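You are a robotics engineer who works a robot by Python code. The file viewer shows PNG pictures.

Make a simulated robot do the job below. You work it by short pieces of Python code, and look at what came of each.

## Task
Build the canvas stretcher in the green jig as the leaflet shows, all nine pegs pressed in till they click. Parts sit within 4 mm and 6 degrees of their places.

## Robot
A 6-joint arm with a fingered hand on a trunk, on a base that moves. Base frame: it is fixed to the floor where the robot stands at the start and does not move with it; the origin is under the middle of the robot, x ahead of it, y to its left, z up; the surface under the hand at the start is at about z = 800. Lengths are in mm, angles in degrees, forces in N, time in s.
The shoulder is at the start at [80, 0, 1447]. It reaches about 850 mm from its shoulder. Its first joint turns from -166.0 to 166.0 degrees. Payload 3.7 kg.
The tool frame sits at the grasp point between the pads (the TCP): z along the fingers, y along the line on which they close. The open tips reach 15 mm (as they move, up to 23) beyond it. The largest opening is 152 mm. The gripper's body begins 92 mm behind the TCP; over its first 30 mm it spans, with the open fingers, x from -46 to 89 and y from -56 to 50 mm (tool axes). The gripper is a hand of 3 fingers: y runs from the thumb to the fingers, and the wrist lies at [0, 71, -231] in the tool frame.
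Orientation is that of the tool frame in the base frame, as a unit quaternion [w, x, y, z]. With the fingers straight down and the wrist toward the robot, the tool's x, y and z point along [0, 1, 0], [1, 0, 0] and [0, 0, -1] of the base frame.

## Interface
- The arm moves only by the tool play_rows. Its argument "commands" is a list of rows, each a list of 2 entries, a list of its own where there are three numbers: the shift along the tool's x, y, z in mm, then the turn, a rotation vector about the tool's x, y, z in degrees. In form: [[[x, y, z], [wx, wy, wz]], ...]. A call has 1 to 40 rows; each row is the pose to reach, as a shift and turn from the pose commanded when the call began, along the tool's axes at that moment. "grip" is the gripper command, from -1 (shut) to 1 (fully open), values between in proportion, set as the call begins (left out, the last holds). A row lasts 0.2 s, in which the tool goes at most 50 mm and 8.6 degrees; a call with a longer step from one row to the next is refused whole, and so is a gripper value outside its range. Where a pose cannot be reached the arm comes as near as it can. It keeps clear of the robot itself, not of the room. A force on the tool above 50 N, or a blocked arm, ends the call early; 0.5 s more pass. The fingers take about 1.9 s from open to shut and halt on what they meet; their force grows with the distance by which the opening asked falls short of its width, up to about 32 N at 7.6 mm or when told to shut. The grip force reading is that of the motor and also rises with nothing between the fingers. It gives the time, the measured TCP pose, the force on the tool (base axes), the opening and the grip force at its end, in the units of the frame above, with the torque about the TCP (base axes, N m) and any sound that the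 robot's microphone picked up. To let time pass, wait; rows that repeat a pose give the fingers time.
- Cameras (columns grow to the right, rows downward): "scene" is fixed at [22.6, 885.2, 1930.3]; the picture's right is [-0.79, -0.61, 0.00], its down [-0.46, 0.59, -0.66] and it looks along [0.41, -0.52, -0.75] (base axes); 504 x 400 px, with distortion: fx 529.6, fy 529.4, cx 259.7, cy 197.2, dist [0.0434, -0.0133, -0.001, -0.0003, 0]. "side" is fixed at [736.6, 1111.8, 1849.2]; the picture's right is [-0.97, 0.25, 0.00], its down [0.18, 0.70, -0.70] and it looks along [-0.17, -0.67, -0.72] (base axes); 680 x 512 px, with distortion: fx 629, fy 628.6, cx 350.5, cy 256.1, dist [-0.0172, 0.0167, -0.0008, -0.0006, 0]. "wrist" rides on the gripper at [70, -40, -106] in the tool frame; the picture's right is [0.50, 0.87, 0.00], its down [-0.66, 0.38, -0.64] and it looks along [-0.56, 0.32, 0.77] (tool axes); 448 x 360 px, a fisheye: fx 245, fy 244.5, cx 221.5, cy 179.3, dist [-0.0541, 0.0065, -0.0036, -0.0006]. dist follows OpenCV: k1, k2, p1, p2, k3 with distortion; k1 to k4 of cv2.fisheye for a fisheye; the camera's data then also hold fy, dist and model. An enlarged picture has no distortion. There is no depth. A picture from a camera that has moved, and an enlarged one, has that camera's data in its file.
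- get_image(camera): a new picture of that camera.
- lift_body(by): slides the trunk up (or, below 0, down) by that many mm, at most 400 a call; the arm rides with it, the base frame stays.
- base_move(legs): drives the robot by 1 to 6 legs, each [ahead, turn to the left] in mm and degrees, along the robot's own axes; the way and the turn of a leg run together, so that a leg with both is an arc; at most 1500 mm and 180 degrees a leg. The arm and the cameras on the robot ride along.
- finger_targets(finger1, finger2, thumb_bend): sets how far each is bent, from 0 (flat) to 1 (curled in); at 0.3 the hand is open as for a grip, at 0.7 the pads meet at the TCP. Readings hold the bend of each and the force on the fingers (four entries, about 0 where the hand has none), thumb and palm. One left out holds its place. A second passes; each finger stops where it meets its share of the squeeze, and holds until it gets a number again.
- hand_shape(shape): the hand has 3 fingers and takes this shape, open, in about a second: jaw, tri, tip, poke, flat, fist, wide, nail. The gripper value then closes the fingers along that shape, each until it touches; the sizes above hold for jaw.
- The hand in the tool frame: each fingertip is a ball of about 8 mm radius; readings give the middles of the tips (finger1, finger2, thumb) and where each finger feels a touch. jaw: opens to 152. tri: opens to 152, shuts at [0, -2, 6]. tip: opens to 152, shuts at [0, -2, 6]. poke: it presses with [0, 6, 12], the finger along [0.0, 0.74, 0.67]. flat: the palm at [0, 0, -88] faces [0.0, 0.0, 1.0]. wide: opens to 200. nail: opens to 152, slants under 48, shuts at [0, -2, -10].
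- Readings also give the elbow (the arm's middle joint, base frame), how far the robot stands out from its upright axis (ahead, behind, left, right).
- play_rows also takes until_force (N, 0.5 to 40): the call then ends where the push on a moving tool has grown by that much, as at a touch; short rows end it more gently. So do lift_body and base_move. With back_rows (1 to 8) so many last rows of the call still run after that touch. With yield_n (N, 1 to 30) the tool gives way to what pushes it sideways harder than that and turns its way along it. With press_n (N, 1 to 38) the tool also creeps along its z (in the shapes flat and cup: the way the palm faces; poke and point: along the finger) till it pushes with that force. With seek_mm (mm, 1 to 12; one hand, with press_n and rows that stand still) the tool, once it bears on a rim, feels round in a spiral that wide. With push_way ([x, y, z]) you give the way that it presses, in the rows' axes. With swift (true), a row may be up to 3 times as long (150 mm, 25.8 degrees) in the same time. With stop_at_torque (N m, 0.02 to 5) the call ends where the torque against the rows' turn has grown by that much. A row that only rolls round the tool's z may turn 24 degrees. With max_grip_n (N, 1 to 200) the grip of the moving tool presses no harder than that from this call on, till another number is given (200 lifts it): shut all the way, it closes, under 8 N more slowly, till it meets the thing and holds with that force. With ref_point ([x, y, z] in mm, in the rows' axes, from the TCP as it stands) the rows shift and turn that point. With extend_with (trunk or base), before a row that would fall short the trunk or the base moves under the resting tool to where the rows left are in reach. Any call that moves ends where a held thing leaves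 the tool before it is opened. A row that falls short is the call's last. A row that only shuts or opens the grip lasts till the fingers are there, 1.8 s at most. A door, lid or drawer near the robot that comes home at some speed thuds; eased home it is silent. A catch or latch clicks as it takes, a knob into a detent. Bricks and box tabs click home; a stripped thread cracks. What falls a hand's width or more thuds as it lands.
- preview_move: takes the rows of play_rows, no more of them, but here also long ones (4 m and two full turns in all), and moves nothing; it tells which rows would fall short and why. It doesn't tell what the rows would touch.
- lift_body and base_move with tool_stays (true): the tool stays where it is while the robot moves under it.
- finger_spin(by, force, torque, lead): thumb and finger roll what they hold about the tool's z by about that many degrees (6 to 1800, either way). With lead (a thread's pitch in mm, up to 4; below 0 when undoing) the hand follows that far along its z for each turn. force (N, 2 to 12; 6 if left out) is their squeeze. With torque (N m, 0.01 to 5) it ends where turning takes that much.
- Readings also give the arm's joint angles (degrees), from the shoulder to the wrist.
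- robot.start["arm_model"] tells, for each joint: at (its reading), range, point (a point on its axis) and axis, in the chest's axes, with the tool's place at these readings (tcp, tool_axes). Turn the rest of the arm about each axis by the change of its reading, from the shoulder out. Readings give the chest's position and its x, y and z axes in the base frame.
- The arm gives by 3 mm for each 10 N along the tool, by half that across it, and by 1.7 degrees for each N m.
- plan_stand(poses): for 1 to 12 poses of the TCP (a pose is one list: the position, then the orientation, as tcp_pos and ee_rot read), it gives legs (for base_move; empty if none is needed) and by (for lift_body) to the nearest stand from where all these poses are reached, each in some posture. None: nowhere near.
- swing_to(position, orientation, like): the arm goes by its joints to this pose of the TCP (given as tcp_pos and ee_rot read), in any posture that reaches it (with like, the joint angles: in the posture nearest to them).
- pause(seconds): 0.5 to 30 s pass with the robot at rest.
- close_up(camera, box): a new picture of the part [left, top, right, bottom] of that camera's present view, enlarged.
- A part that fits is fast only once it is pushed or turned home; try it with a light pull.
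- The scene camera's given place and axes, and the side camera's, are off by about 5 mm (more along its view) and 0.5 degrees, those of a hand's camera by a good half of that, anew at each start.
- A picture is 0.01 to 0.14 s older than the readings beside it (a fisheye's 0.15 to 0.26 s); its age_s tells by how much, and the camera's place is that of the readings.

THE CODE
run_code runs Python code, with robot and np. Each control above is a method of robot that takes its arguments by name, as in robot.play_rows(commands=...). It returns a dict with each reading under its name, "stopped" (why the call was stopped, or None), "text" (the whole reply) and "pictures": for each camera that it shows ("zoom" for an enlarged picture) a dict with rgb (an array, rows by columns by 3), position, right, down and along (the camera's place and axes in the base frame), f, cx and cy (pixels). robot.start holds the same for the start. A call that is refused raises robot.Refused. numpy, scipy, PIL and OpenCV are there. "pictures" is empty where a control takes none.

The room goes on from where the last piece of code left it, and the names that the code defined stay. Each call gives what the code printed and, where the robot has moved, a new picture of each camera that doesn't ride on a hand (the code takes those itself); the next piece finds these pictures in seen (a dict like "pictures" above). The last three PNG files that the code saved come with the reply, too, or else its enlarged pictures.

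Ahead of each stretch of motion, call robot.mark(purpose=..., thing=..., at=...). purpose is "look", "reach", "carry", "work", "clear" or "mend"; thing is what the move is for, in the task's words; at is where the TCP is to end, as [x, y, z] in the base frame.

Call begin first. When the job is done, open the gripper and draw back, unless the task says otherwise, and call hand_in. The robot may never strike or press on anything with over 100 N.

Request:
begin()

```text
The code runs in /workdir/runs/start0.
time: 0.0
tcp_pos: [519.9, -130.7, 922.7]
ee_rot: [0.0, 0.707, 0.707, -0.001]
contact_force: [-0.4, 0.7, -0.2]
moment: [0.05, -0.01, 0.01]
opening: 151.7
finger_force: 0.0
shape: jaw
bend: [0.3, 0.3, 0.3]
finger forces: [0.1, 0.0, 0.0, 0.0, 0.0, 0.1]
fingertips: [[74.0, 42.0, 6.0], [-72.9, 42.2, 6.2], [-0.8, -84.2, 6.6]]
joint angles: [14.3, 48.9, 0.0, 27.5, -10.1, -115.2, -15.4]
elbow: [352.5, -67.0, 1248.9]
trunk travel left (down, up): [-807.0, 33.0]
robot x, y, heading: [-1.3, 0.9, 0.2]
stands out: [647.0, 268.0, 304.0, 304.0]
chest position: [0.0, -0.1, 1447.6]
chest axes: [[1.0, 0.0, 0.0], [0.0, 1.0, 0.0], [0.0, 0.0, 1.0]]
at 0 s; pictures: scene, side
```

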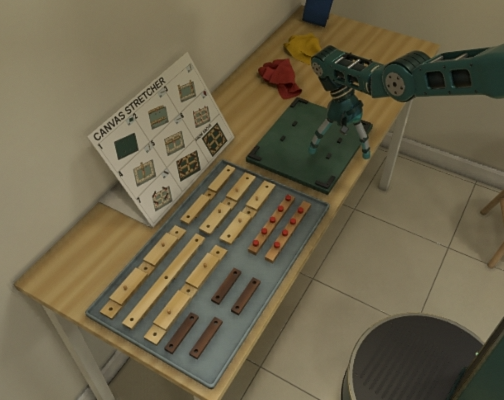

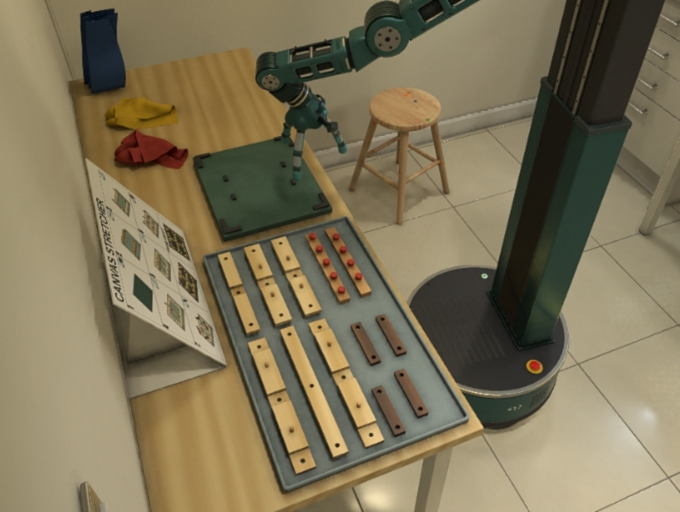

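```python
from PIL import Image
import cv2, json
print({k:v for k,v in robot.start.items() if k not in('pictures','text')})
def save(p,name,s=1):
    a=p['rgb'] if isinstance(p,dict) else p
    im=Image.fromarray(np.asarray(a,dtype=np.uint8))
    if s!=1: im=im.resize((int(im.width*s),int(im.height*s)),Image.LANCZOS)
    im.save(name)
def cu(cam,box,name=None,s=1):
    r=robot.close_up(camera=cam,box=box)
    p=r['pictures']['zoom']
    if name: save(p,name,s)
    return p
z1=cu('scene',[80,45,245,230],'leaf.png')
print(z1['rgb'].shape,{k:v for k,v in z1.items() if k!='rgb'})
z2=cu('side',[190,205,480,500],'tray.png')
z3=cu('side',[180,115,350,250],'jig.png')
```

```text
{'stopped': None, 'time': 0.0, 'tcp_pos': [519.9, -130.7, 922.7], 'ee_rot': [0.0, 0.707, 0.707, -0.001], 'contact_force': [-0.4, 0.7, -0.2], 'moment': [0.05, -0.01, 0.01], 'opening': 151.7, 'finger_force': 0.0, 'shape': 'jaw', 'bend': [0.3, 0.3, 0.3], 'finger forces': [0.1, 0.0, 0.0, 0.0, 0.0, 0.1], 'fingertips': [[74.0, 42.0, 6.0], [-72.9, 42.2, 6.2], [-0.8, -84.2, 6.6]], 'joint angles': [14.3, 48.9, 0.0, 27.5, -10.1, -115.2, -15.4], 'elbow': [352.5, -67.0, 1248.9], 'trunk travel left (down, up)': [-807.0, 33.0], 'robot x, y, heading': [-1.3, 0.9, 0.2], 'stands out': [647.0, 268.0, 304.0, 304.0], 'chest position': [0.0, -0.1, 1447.6], 'chest axes': [[1.0, 0.0, 0.0], [0.0, 1.0, 0.0], [0.0, 0.0, 1.0]], 'arm_model': {'at': [14.33, 48.89, 0.0, 27.52, -10.12, -115.17, -15.41], 'range': [[-164.0, 164.0], [-66.0, 124.0], [0.0, 0.0], [2.0, 147.0], [-164.0, 164.0], [-115.0, 55.0], [-172.0, 172.0]], 'point': [[79.9, 0.1, 98.3], [79.9, 0.1, 0.1], [154.7, -19.0, -67.3], [351.4, -69.3, -197.9], [422.3, -87.4, -251.7], [589.9, -130.2, -293.5], [544.9, -130.2, -347.1]], 'axis': [[0.0, 0.0, -1.0], [-0.2475, -0.9689, 0.0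], [0.0, 0.0, 0.0], [-0.2475, -0.9689, 0.0], [0.9417, -0.2406, -0.235], [-0.2036, -0.964, 0.1708], [-0.6427, 0.0, -0.7661]], 'slides': [False, False, False, False, False, False, False], 'tcp': [519.2, -130.2, -524.1], 'tool_axes': [[0.0, 1.0, 0.0], [1.0, 0.0, 0.0001], [0.0001, 0.0, -1.0]]}}
(396, 504, 3) {'position': array([  22.6,  885.2, 1930.3]), 'right': array([-0.789 , -0.6144,  0.    ]), 'down': array([-0.4613,  0.5924, -0.6605]), 'along': array([ 0.4058, -0.5211, -0.7508]), 'f': 1135.9, 'cx': 459.4, 'cy': 325.0, 'age_s': 0.09}
at 0 s; pictures: leaf.png, tray.png, jig.png
```

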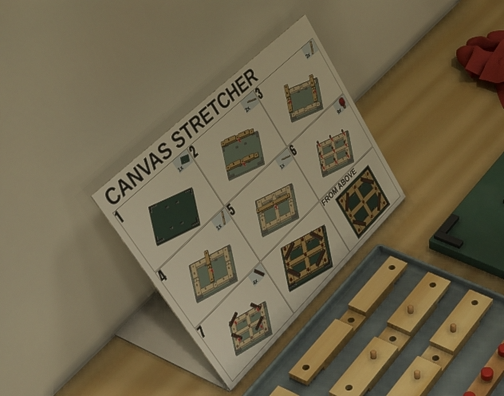

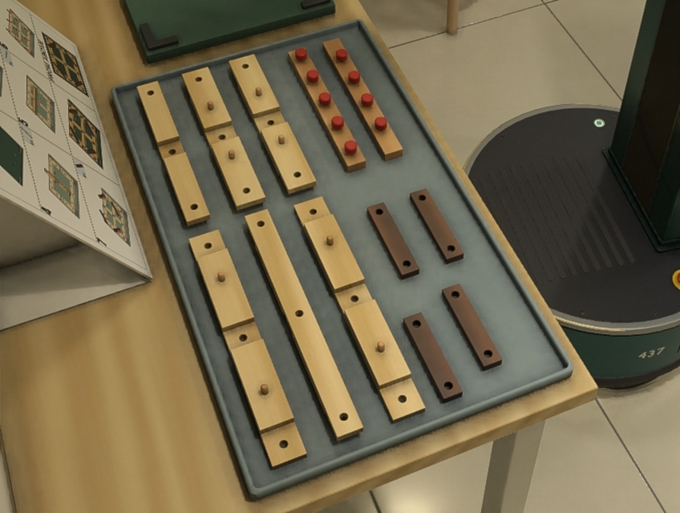

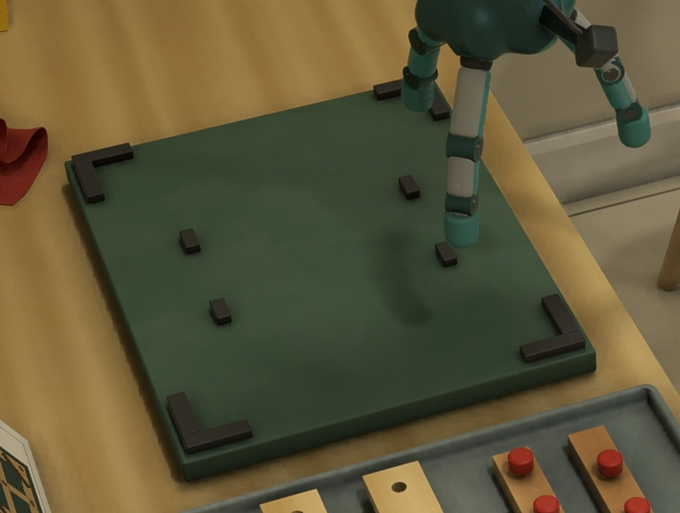

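```python
def proj(p,P):
    P=np.atleast_2d(np.asarray(P,float))-np.asarray(p['position'])
    x=P@np.asarray(p['right']);y=P@np.asarray(p['down']);z=P@np.asarray(p['along'])
    return np.c_[p['f']*x/z+p['cx'],p['f']*y/z+p['cy']]
def ray(p,uv):
    uv=np.atleast_2d(np.asarray(uv,float))
    d=((uv[:,0]-p['cx'])/p['f'])[:,None]*np.asarray(p['right'])+((uv[:,1]-p['cy'])/p['f'])[:,None]*np.asarray(p['down'])+np.asarray(p['along'])
    return d/np.linalg.norm(d,axis=1)[:,None]
def onz(p,uv,z):
    d=ray(p,uv);o=np.asarray(p['position'])
    return o+d*((z-o[2])/d[:,2])[:,None]
def tri(pl):
    A=np.zeros((3,3));b=np.zeros(3)
    for p,uv in pl:
        d=ray(p,uv)[0];M=np.eye(3)-np.outer(d,d);A+=M;b+=M@np.asarray(p['position'])
    X=np.linalg.solve(A,b)
    return X,[np.round(proj(p,X)[0]-uv,1) for p,uv in pl]
# mosaic of leaflet
tiles=[]
for x in (85,125,165):
    for y in (50,90,130,165):
        tiles.append(cu('scene',[x,y,x+80,y+63]))
print([ (t['f'],t['rgb'].shape) for t in tiles[:2]])
corn=np.array([[92,194],[306,14],[405,197],[231,389]],float)
W,H=1500,1100
Hm=cv2.getPerspectiveTransform(np.float32([[0,0],[W,0],[W,H],[0,H]]),np.float32(corn))
gx,gy=np.meshgrid(np.arange(W),np.arange(H))
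uv=cv2.perspectiveTransform(np.float32(np.c_[gx.ravel(),gy.ravel()])[None],Hm)[0]
D=ray(z1,uv)
acc=np.zeros((H,W,3));wt=np.zeros((H,W))
for t in tiles:
    q=proj(t,D*1000+t['position']).reshape(H,W,2).astype(np.float32)
    im=cv2.remap(t['rgb'],q[...,0],q[...,1],cv2.INTER_CUBIC)
    h,w=t['rgb'].shape[:2]
    m=(q[...,0]>2)&(q[...,0]<w-3)&(q[...,1]>2)&(q[...,1]<h-3)
    acc+=im*m[...,None];wt+=m
leaf=np.clip(acc/np.maximum(wt,1)[...,None]*1.6,0,255)
save(leaf,'leaf.png')
```

```text
[(3336.3, (396, 504, 3)), (3331.9, (396, 504, 3))]
at 0 s; pictures: leaf.png
```

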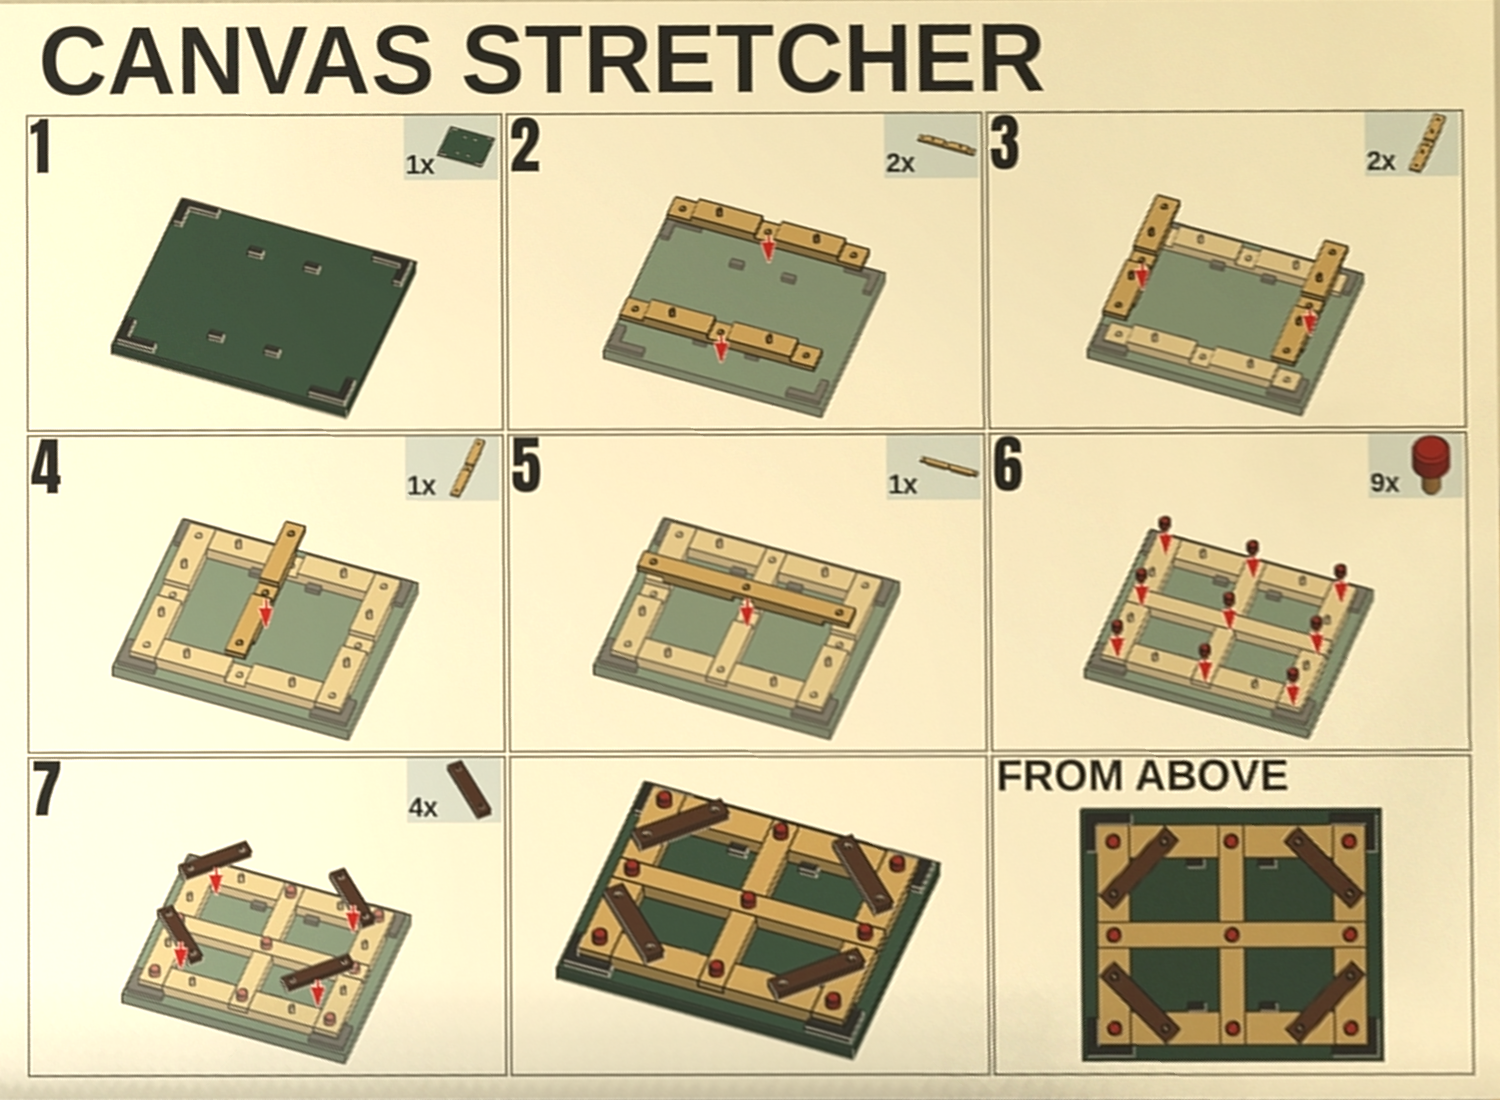

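```python
CAM={'scene':dict(w=504,h=400,fx=529.6,fy=529.4,cx=259.7,cy=197.2,d=[0.0434,-0.0133,-0.001,-0.0003,0]),
     'side':dict(w=680,h=512,fx=629,fy=628.6,cx=350.5,cy=256.1,d=[-0.0172,0.0167,-0.0008,-0.0006,0])}
def rawproj(cam,P):
    p=robot.start['pictures'][cam];c=CAM[cam]
    P=np.atleast_2d(np.asarray(P,float))-np.asarray(p['position'])
    Q=np.c_[P@np.asarray(p['right']),P@np.asarray(p['down']),P@np.asarray(p['along'])]
    K=np.array([[c['fx'],0,c['cx']],[0,c['fy'],c['cy']],[0,0,1]])
    return cv2.projectPoints(Q,np.zeros(3),np.zeros(3),K,np.array(c['d']))[0][:,0]
def gettiles(cam,x0,x1,y0,y1,z=815):
    c=CAM[cam];tw,th=c['w']/6,c['h']/6
    gx,gy=np.meshgrid(np.linspace(x0,x1,40),np.linspace(y0,y1,40))
    uv=rawproj(cam,np.c_[gx.ravel(),gy.ravel(),np.full(gx.size,z)])
    lo=uv.min(0)-3;hi=uv.max(0)+3
    T=[]
    u=lo[0]
    while True:
        v=lo[1]
        while True:
            if ((uv[:,0]>=u)&(uv[:,0]<=u+tw)&(uv[:,1]>=v)&(uv[:,1]<=v+th)).any():
                uu=min(max(u,0),c['w']-tw-1);vv=min(max(v,0),c['h']-th-1)
                T.append(cu(cam,[int(uu),int(vv),int(uu+tw),int(vv+th)]))
            if v+th>=hi[1]:break
            v+=th*0.85
        if u+tw>=hi[0]:break
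        u+=tw*0.85
    return T
def sample(T,P):
    sh=P.shape[:2]
    acc=np.zeros(sh+(3,));wt=np.zeros(sh)
    for t in T:
        q=proj(t,P.reshape(-1,3)).reshape(sh+(2,)).astype(np.float32)
        h,w=t['rgb'].shape[:2]
        m=np.clip(np.minimum(np.minimum(q[...,0]-1,w-2-q[...,0]),np.minimum(q[...,1]-1,h-2-q[...,1])),0,30)
        if m.max()==0: continue
        im=cv2.remap(t['rgb'],q[...,0],q[...,1],cv2.INTER_CUBIC)
        acc+=im*m[...,None];wt+=m
    return acc/np.maximum(wt,1e-6)[...,None]
def ortho(T,x0,x1,y0,y1,z,s=2,grid=50,gain=1.4):
    # picture: up = +x, left = +y
    H=int((x1-x0)*s);W=int((y1-y0)*s)
    gy,gx=np.meshgrid(y1-np.arange(W)/s,x1-np.arange(H)/s)
    im=np.clip(sample(T,np.dstack([gx,gy,np.full_like(gx,z)]))*gain,0,255).astype(np.uint8).copy()
    if grid:
        for x in np.arange(np.ceil(x0/grid)*grid,x1,grid):
            r=int(round((x1-x)*s));cv2.line(im,(0,r),(12,r),(255,255,255),1);cv2.putText(im,str(int(x)),(14,r+4),0,0.4,(255,255,255),1)
        for y in np.arange(np.ceil(y0/grid)*grid,y1,grid):
            r=int(round((y1-y)*s));cv2.line(im,(r,0),(r,12),(255,255,255),1);cv2.putText(im,str(int(y)),(r-10,24),0,0.4,(255,255,255),1)
    return im
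T0={c:gettiles(c,400,850,-320,720) for c in CAM}
print({c:len(T0[c]) for c in CAM})
for c in CAM: save(ortho(T0[c],400,850,-320,720,815,s=1.7),c+'_o.png')
```

```text
{'scene': 25, 'side': 19}
at 0 s; pictures: scene_o.png, side_o.png
```

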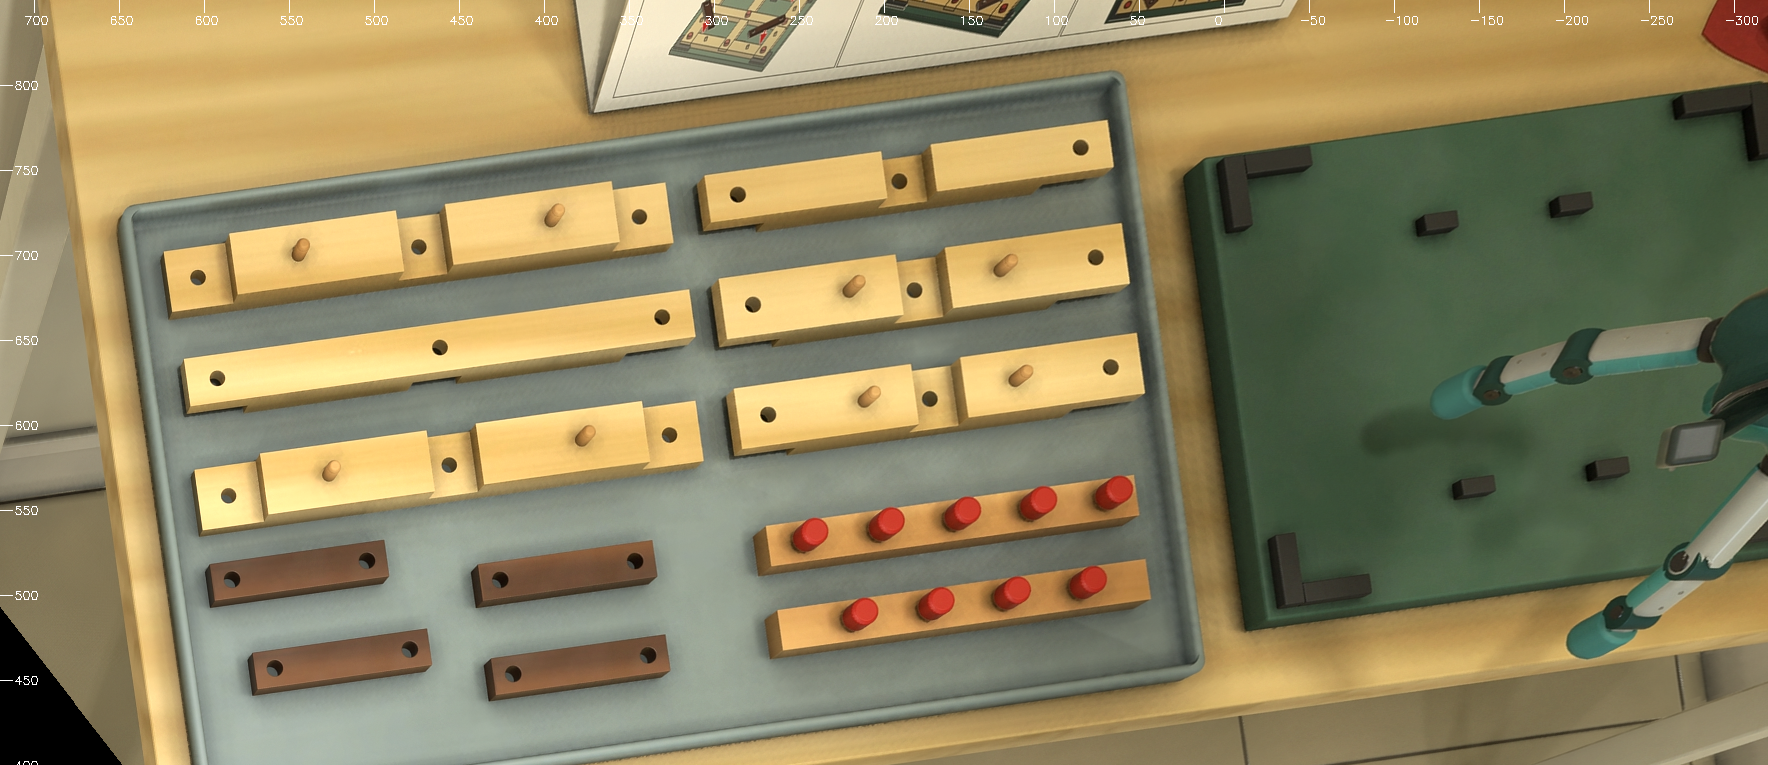

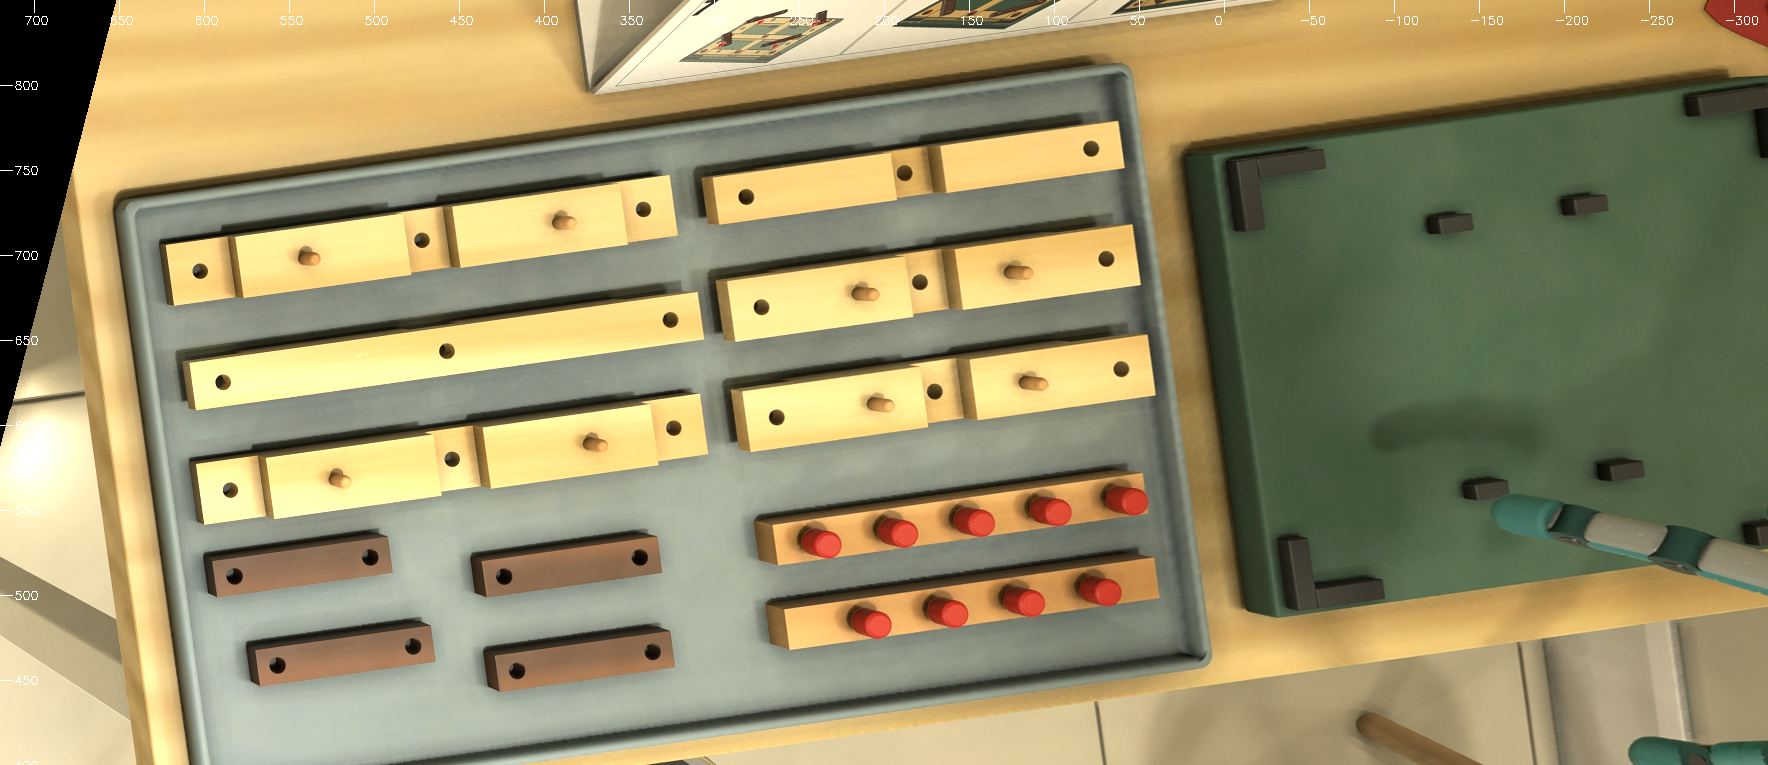

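```python
r=robot.get_image(camera='wrist')
w0=r['pictures']['wrist']
print({k:v for k,v in w0.items() if k!='rgb'})
print({k:v for k,v in r.items() if k not in('pictures','text')})
save(w0,'w.png',2.5)
TJ0={c:gettiles(c,450,850,-400,40) for c in CAM}
for c in CAM: save(ortho(TJ0[c],450,850,-400,40,820,s=3,gain=1.9),c+'_o.png')
```

```text
{'position': array([ 477.2,  -61.6, 1029.3]), 'right': array([8.665e-01, 4.992e-01, 8.000e-04]), 'down': array([ 0.3818, -0.6638,  0.643 ]), 'along': array([ 0.3215, -0.5569, -0.7659]), 'f': 245.0, 'cx': 221.5, 'cy': 179.3, 'fy': 244.5, 'dist': array([-0.0541,  0.0065, -0.0036, -0.0006]), 'model': 'fisheye', 'age_s': 0.19}
{'stopped': None, 'taken': ''}
at 0 s; pictures: w.png, scene_o.png, side_o.png
```

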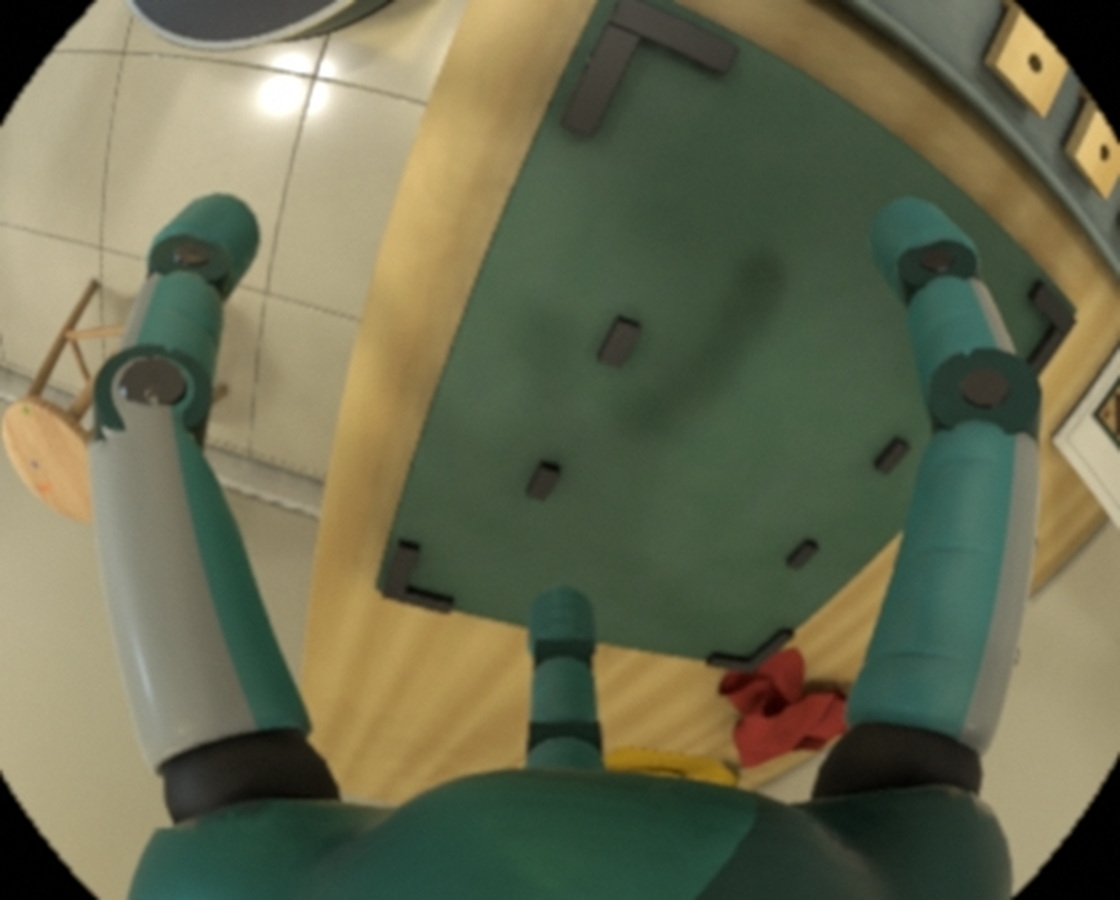

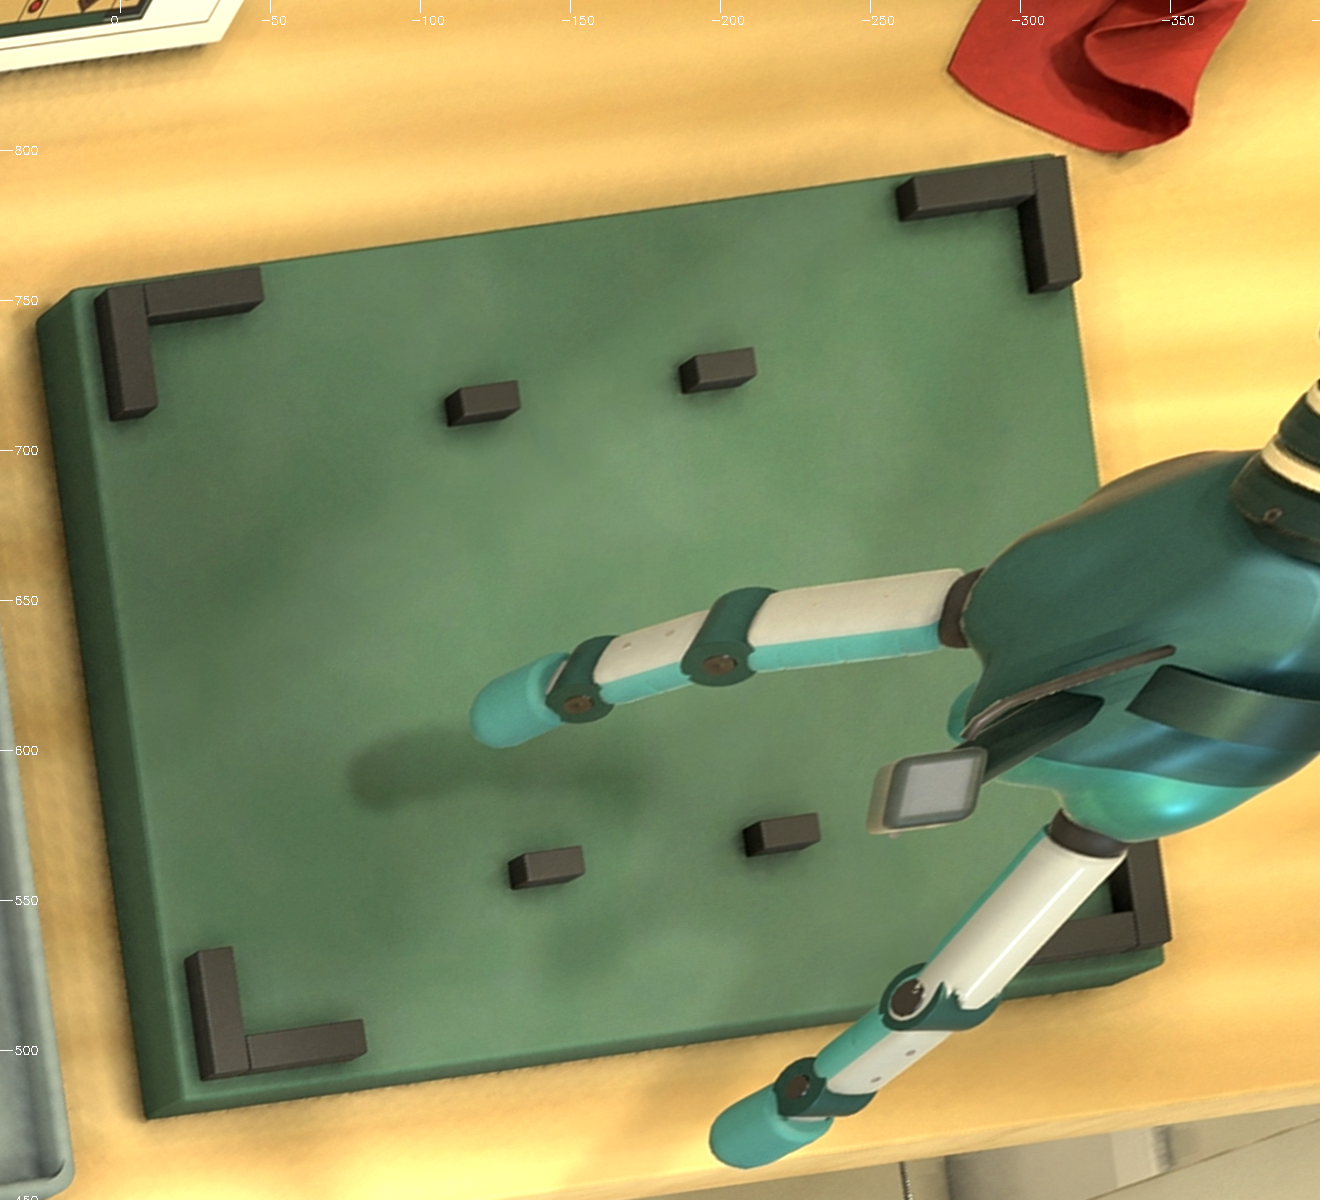

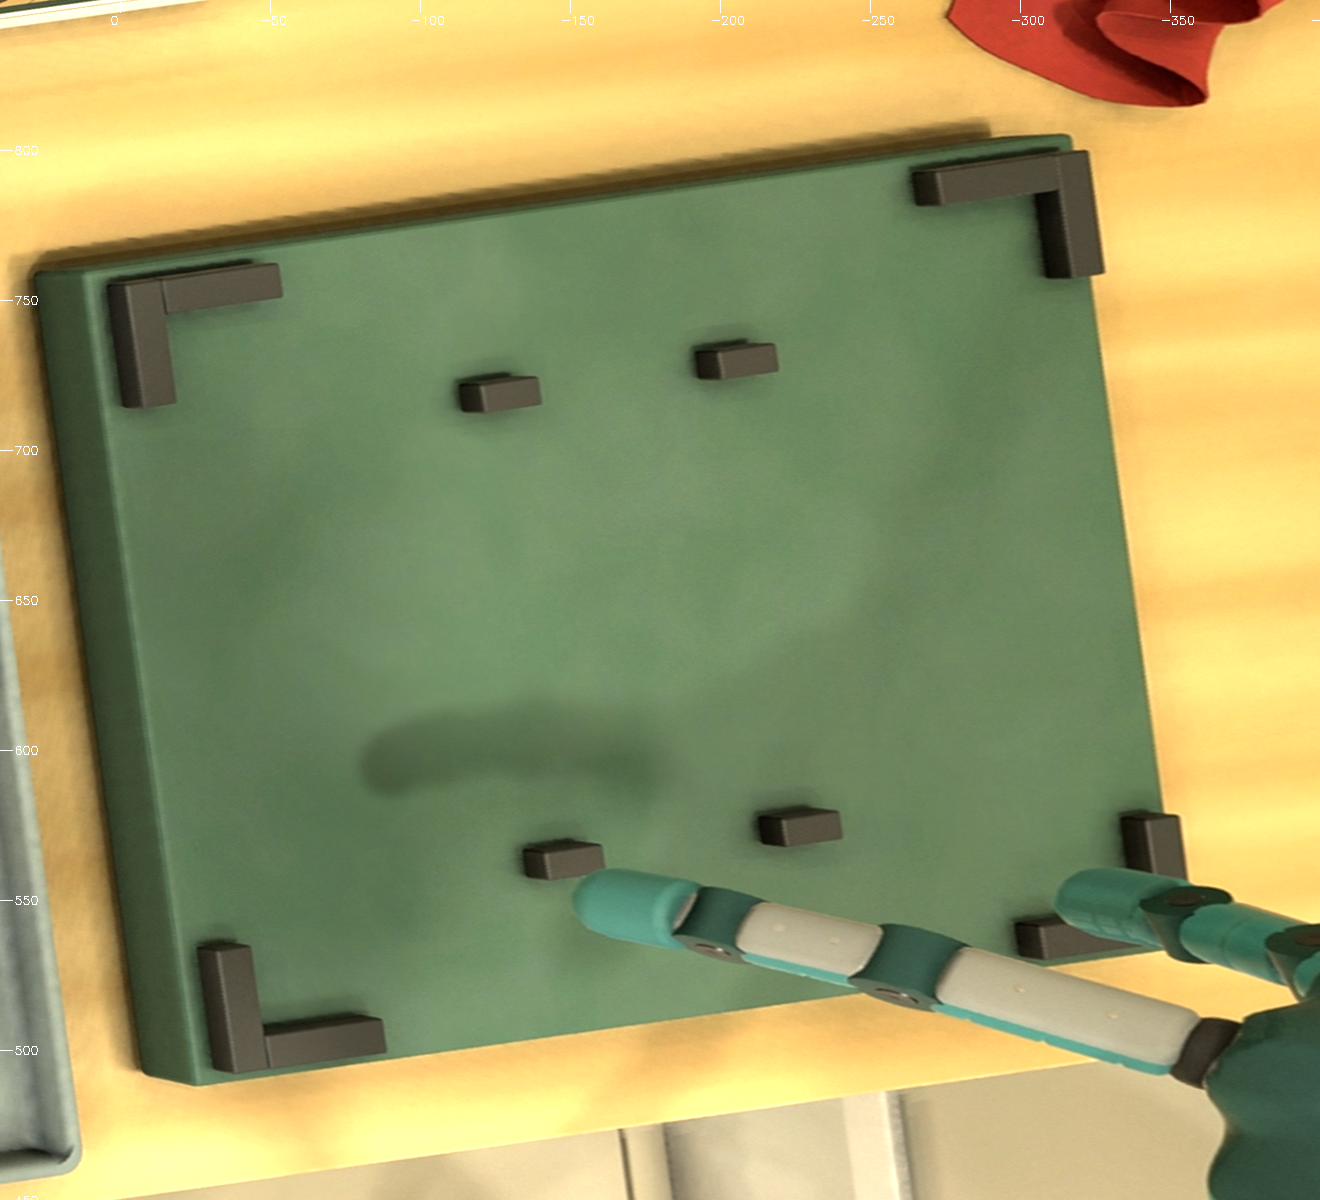

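```python
# initial picks in ortho (s=1.7, x1=850,y1=720,z=815)
picks={ # name: (scene px, side px)
'LA1':((198,277),(200,271)),'LA2':((419,247),(422,240)),'LA3':((639,216),(643,209)),
'LC1':((217,378),(223,382)),'LC2':((440,347),(447,351)),'LC3':((662,317),(670,320)),
'LB1':((228,495),(230,490)),'LB2':((449,465),(452,459)),'LB3':((669,435),(673,428)),
'SC1':((738,194),(746,197)),'SC2':((899,181),(904,173)),'SC3':((1080,147),(1091,148)),
'SA1':((753,304),(761,307)),'SA2':((914,290),(920,282)),'SA3':((1095,257),(1106,259)),
'SB1':((768,414),(777,417)),'SB2':((930,399),(935,391)),'SB3':((1110,367),(1121,369)),
'B1a':((232,579),(234,576)),'B1b':((367,561),(370,557)),'B2a':((500,580),(504,576)),'B2b':((635,561),(640,557)),
'B3a':((275,668),(277,665)),'B3b':((410,650),(413,646)),'B4a':((513,674),(517,671)),'B4b':((648,655),(653,652))}
def patch(T,c,z,half=10,s=10):
    n=int(2*half*s)+1
    gy,gx=np.meshgrid(c[1]+half-np.arange(n)/s,c[0]+half-np.arange(n)/s)
    return sample(T,np.dstack([gx,gy,np.full_like(gx,z)]))
def holefit(T,c,z,half=9,s=10,rr=(3,6.5)):
    c=np.array(c,float)
    for it in range(2):
        im=patch(T,c,z,half,s);g=cv2.GaussianBlur(im.sum(2),(0,0),1.5)
        n=g.shape[0];m=(n-1)/2
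        pts=[]
        for a in np.linspace(0,2*np.pi,48,endpoint=False):
            r=np.arange(rr[0]*s,rr[1]*s,0.25)
            v=cv2.remap(g.astype(np.float32),np.float32(m+r*np.cos(a))[None],np.float32(m+r*np.sin(a))[None],cv2.INTER_LINEAR)[0]
            d=np.gradient(cv2.GaussianBlur(v[None],(0,0),4)[0]);k=np.argmax(d)
            pts.append((r[k]*np.cos(a),r[k]*np.sin(a)))
        pts=np.array(pts)/s;w=np.ones(len(pts))
        for k in range(6):
            A=np.c_[2*pts,np.ones(len(pts))];b=(pts**2).sum(1)
            sol=np.linalg.lstsq(A*w[:,None],b*w,rcond=None)[0];R=np.sqrt(sol[2]+sol[0]**2+sol[1]**2)
            e=np.linalg.norm(pts-sol[:2],axis=1)-R;w=1/np.sqrt(1+(e/0.15)**2)**2
        c=c+np.array([-sol[1],-sol[0]])
    return c,R,im
OBS={} # name -> cam -> nominal point on ray
ims=[]
for n,pp in picks.items():
    OBS[n]={};row=[]
    for cam,p in zip(('scene','side'),pp):
        c,R,im=holefit(T0[cam],(850-p[1]/1.7,720-p[0]/1.7),815)
        OBS[n][cam]=np.r_[c,815];row.append(round(R,2))
        im=np.clip(im*1.4,0,255).astype(np.uint8).copy();cv2.circle(im,(90,90),int(R*10),(0,255,0),1);ims.append(im)
    A=np.zeros((3,3));b=np.zeros(3)
    for cam in CAM:
        o=robot.start['pictures'][cam]['position'];d=OBS[n][cam]-o;d/=np.linalg.norm(d);M=np.eye(3)-np.outer(d,d);A+=M;b+=M@o
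    print(n,row,np.linalg.solve(A,b).round(1))
ims+= [ims[0]*0]*(60-len(ims))
save(np.vstack([np.hstack(ims[i*10:i*10+10]) for i in range(6)]),'h.png')
```

```text
LA1 [np.float64(4.53), np.float64(4.54)] [690.3 601.6 810.7]
LA2 [np.float64(4.5), np.float64(4.53)] [708.4 471.  810.8]
LA3 [np.float64(4.48), np.float64(4.52)] [726.6 340.4 810.6]
LC1 [np.float64(4.57), np.float64(4.61)] [625.6 592.7 820. ]
LC2 [np.float64(4.59), np.float64(4.6)] [643.8 462.1 820.1]
LC3 [np.float64(4.56), np.float64(4.59)] [662.  331.5 819.8]
LB1 [np.float64(4.53), np.float64(4.54)] [561.  583.8 811.1]
LB2 [np.float64(4.53), np.float64(4.51)] [579.3 453.3 811.2]
LB3 [np.float64(4.52), np.float64(4.5)] [597.5 322.6 810.8]
SC1 [np.float64(4.65), np.float64(4.65)] [734.  287.  819.6]
SC2 [np.float64(4.63), np.float64(4.63)] [748.  186.2 810.3]
SC3 [np.float64(4.63), np.float64(4.64)] [762.1  85.4 819.3]
SA1 [np.float64(4.67), np.float64(4.66)] [669.4 278.1 819.7]
SA2 [np.float64(4.6), np.float64(4.62)] [683.5 177.4 810.4]
SA3 [np.float64(4.63), np.float64(4.64)] [697.6  76.6 819.4]
SB1 [np.float64(4.67), np.float64(4.65)] [604.9 269.2 819.7]
SB2 [np.float64(4.6), np.float64(4.62)] [619.1 168.6 810.6]
SB3 [np.float64(4.64), np.float64(4.62)] [633.2  67.9 819.5]
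B1a [np.float64(4.91), np.float64(4.87)] [510.6 582.4 813. ]
B1b [np.float64(4.9), np.float64(4.8)] [521.7 502.7 813.2]
B2a [np.float64(4.91), np.float64(4.8)] [510.5 424.1 813.3]
B2b [np.float64(4.8), np.float64(4.79)] [521.7 344.4 813.4]
B3a [np.float64(4.88), np.float64(4.82)] [458.2 557.2 813.3]
B3b [np.float64(4.87), np.float64(4.81)] [469.4 477.5 813.4]
B4a [np.float64(4.88), np.float64(4.78)] [455.  416.6 813.7]
B4b [np.float64(4.84), np.float64(4.79)] [466.1 336.8 813.4]
at 0 s; pictures: h.png
```

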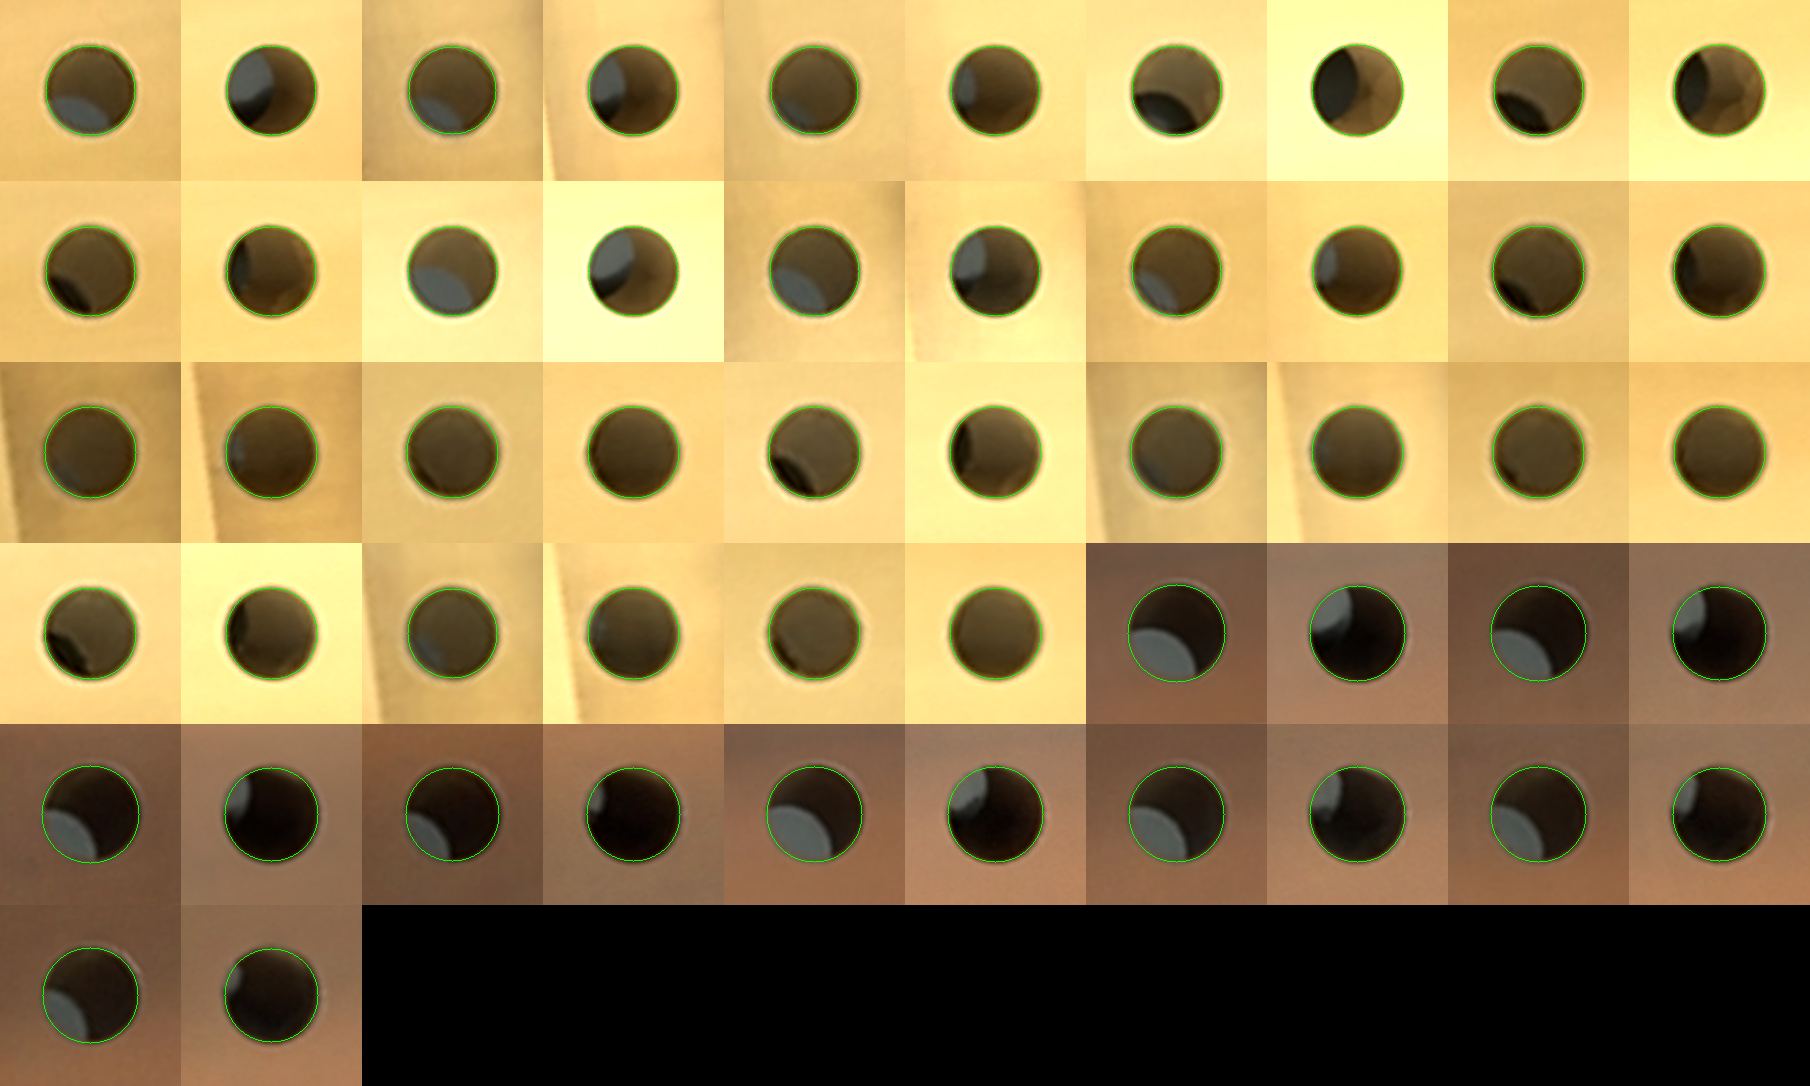

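```python
from scipy.spatial.transform import Rotation as Rot
def fishproj(p,P):
    P=np.atleast_2d(np.asarray(P,float))-np.asarray(p['position'])
    x=P@np.asarray(p['right']);y=P@np.asarray(p['down']);z=P@np.asarray(p['along'])
    r=np.hypot(x,y);th=np.arctan2(r,z);k=p['dist']
    td=th*(1+k[0]*th**2+k[1]*th**4+k[2]*th**6+k[3]*th**8)
    return np.c_[p['f']*td*x/np.maximum(r,1e-9)+p['cx'],p['fy']*td*y/np.maximum(r,1e-9)+p['cy']]
def wtiles(u0=0,u1=448,v0=0,v1=360,zoom=4):
    tw,th=448/zoom,360/zoom;T=[]
    nu=max(1,int(np.ceil((u1-u0-tw)/(tw*0.8)))+1);nv=max(1,int(np.ceil((v1-v0-th)/(th*0.8)))+1)
    for u in (np.linspace(u0,u1-tw,nu) if nu>1 else [(u0+u1-tw)/2]):
        for v in (np.linspace(v0,v1-th,nv) if nv>1 else [(v0+v1-th)/2]):
            u=min(max(u,0),448-tw);v=min(max(v,0),360-th)
            try:T.append(cu('wrist',[int(u),int(v),int(u+tw),int(v+th)]))
            except Exception as e: print(u,v,e)
    return T
def proj(p,P):
    P=np.atleast_2d(np.asarray(P,float))-np.asarray(p['position'])
    x=P@np.asarray(p['right']);y=P@np.asarray(p['down']);z=P@np.asarray(p['along'])
    z=np.where(z>1e-3,z,1e-3)
    return np.clip(np.c_[p['f']*x/z+p['cx'],p['f']*y/z+p['cy']],-1e5,1e5)
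TW0=wtiles(40,448,0,300,4)
print(len(TW0),{k:v for k,v in TW0[3].items() if k!='rgb'},TW0[3]['rgb'].shape)
save(ortho(TW0,450,850,-400,120,828,s=3,gain=1.5),'w_o.png')
```

```text
20 {'position': array([ 477.2,  -61.6, 1029.3]), 'right': array([8.665e-01, 4.992e-01, 8.000e-04]), 'down': array([ 0.3818, -0.6638,  0.643 ]), 'along': array([ 0.3215, -0.5569, -0.7659]), 'f': 542.4, 'cx': 607.7, 'cy': -14.2, 'age_s': 0.19} (448, 448, 3)
at 0 s; pictures: w_o.png
```

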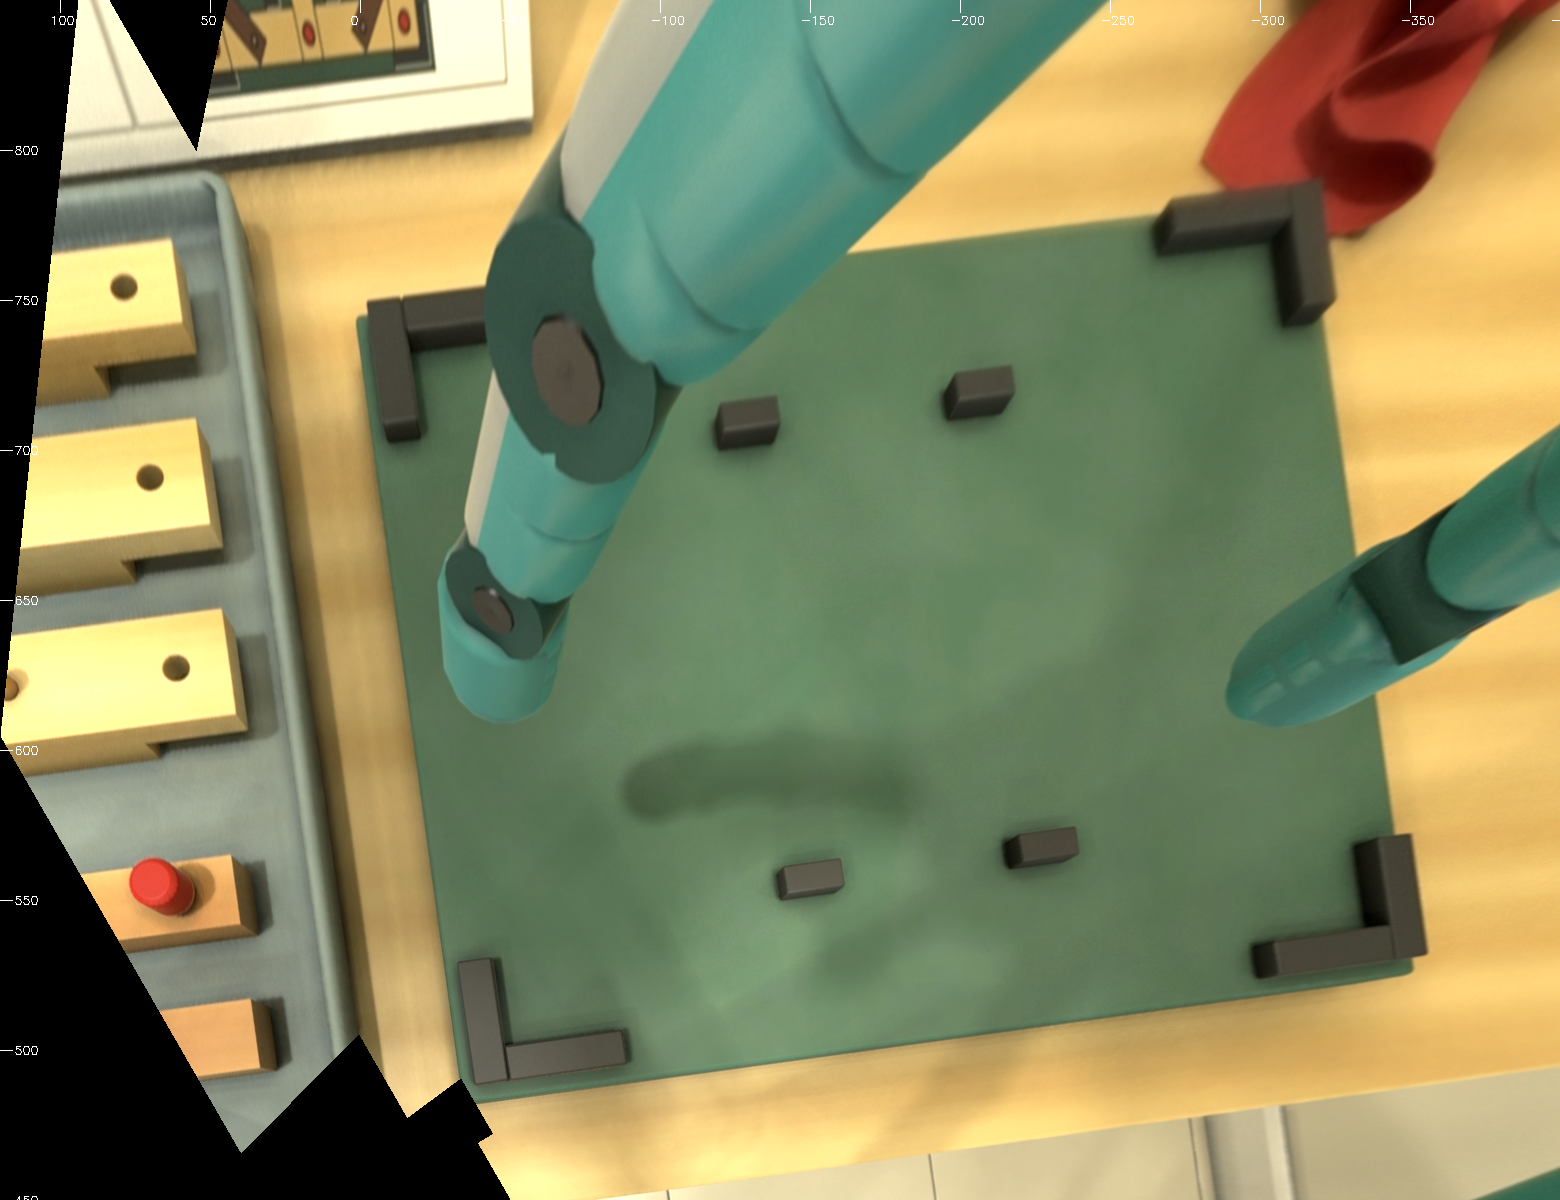

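```python
a=cu('scene',[0,180,330,400],'a.png',2)
b=cu('side',[330,150,680,512],'b.png',1.6)
c=cu('scene',[240,0,504,260],'c.png',2)
for p in (a,b,c): print({k:v for k,v in p.items() if k in('f','cx','cy')})
```

```text
{'f': 815.2, 'cx': 395.8, 'cy': 81.3}
{'f': 886.2, 'cx': 180.6, 'cy': 149.9}
{'f': 809.7, 'cx': 106.4, 'cy': 299.4}
at 0 s; pictures: a.png, b.png, c.png
```

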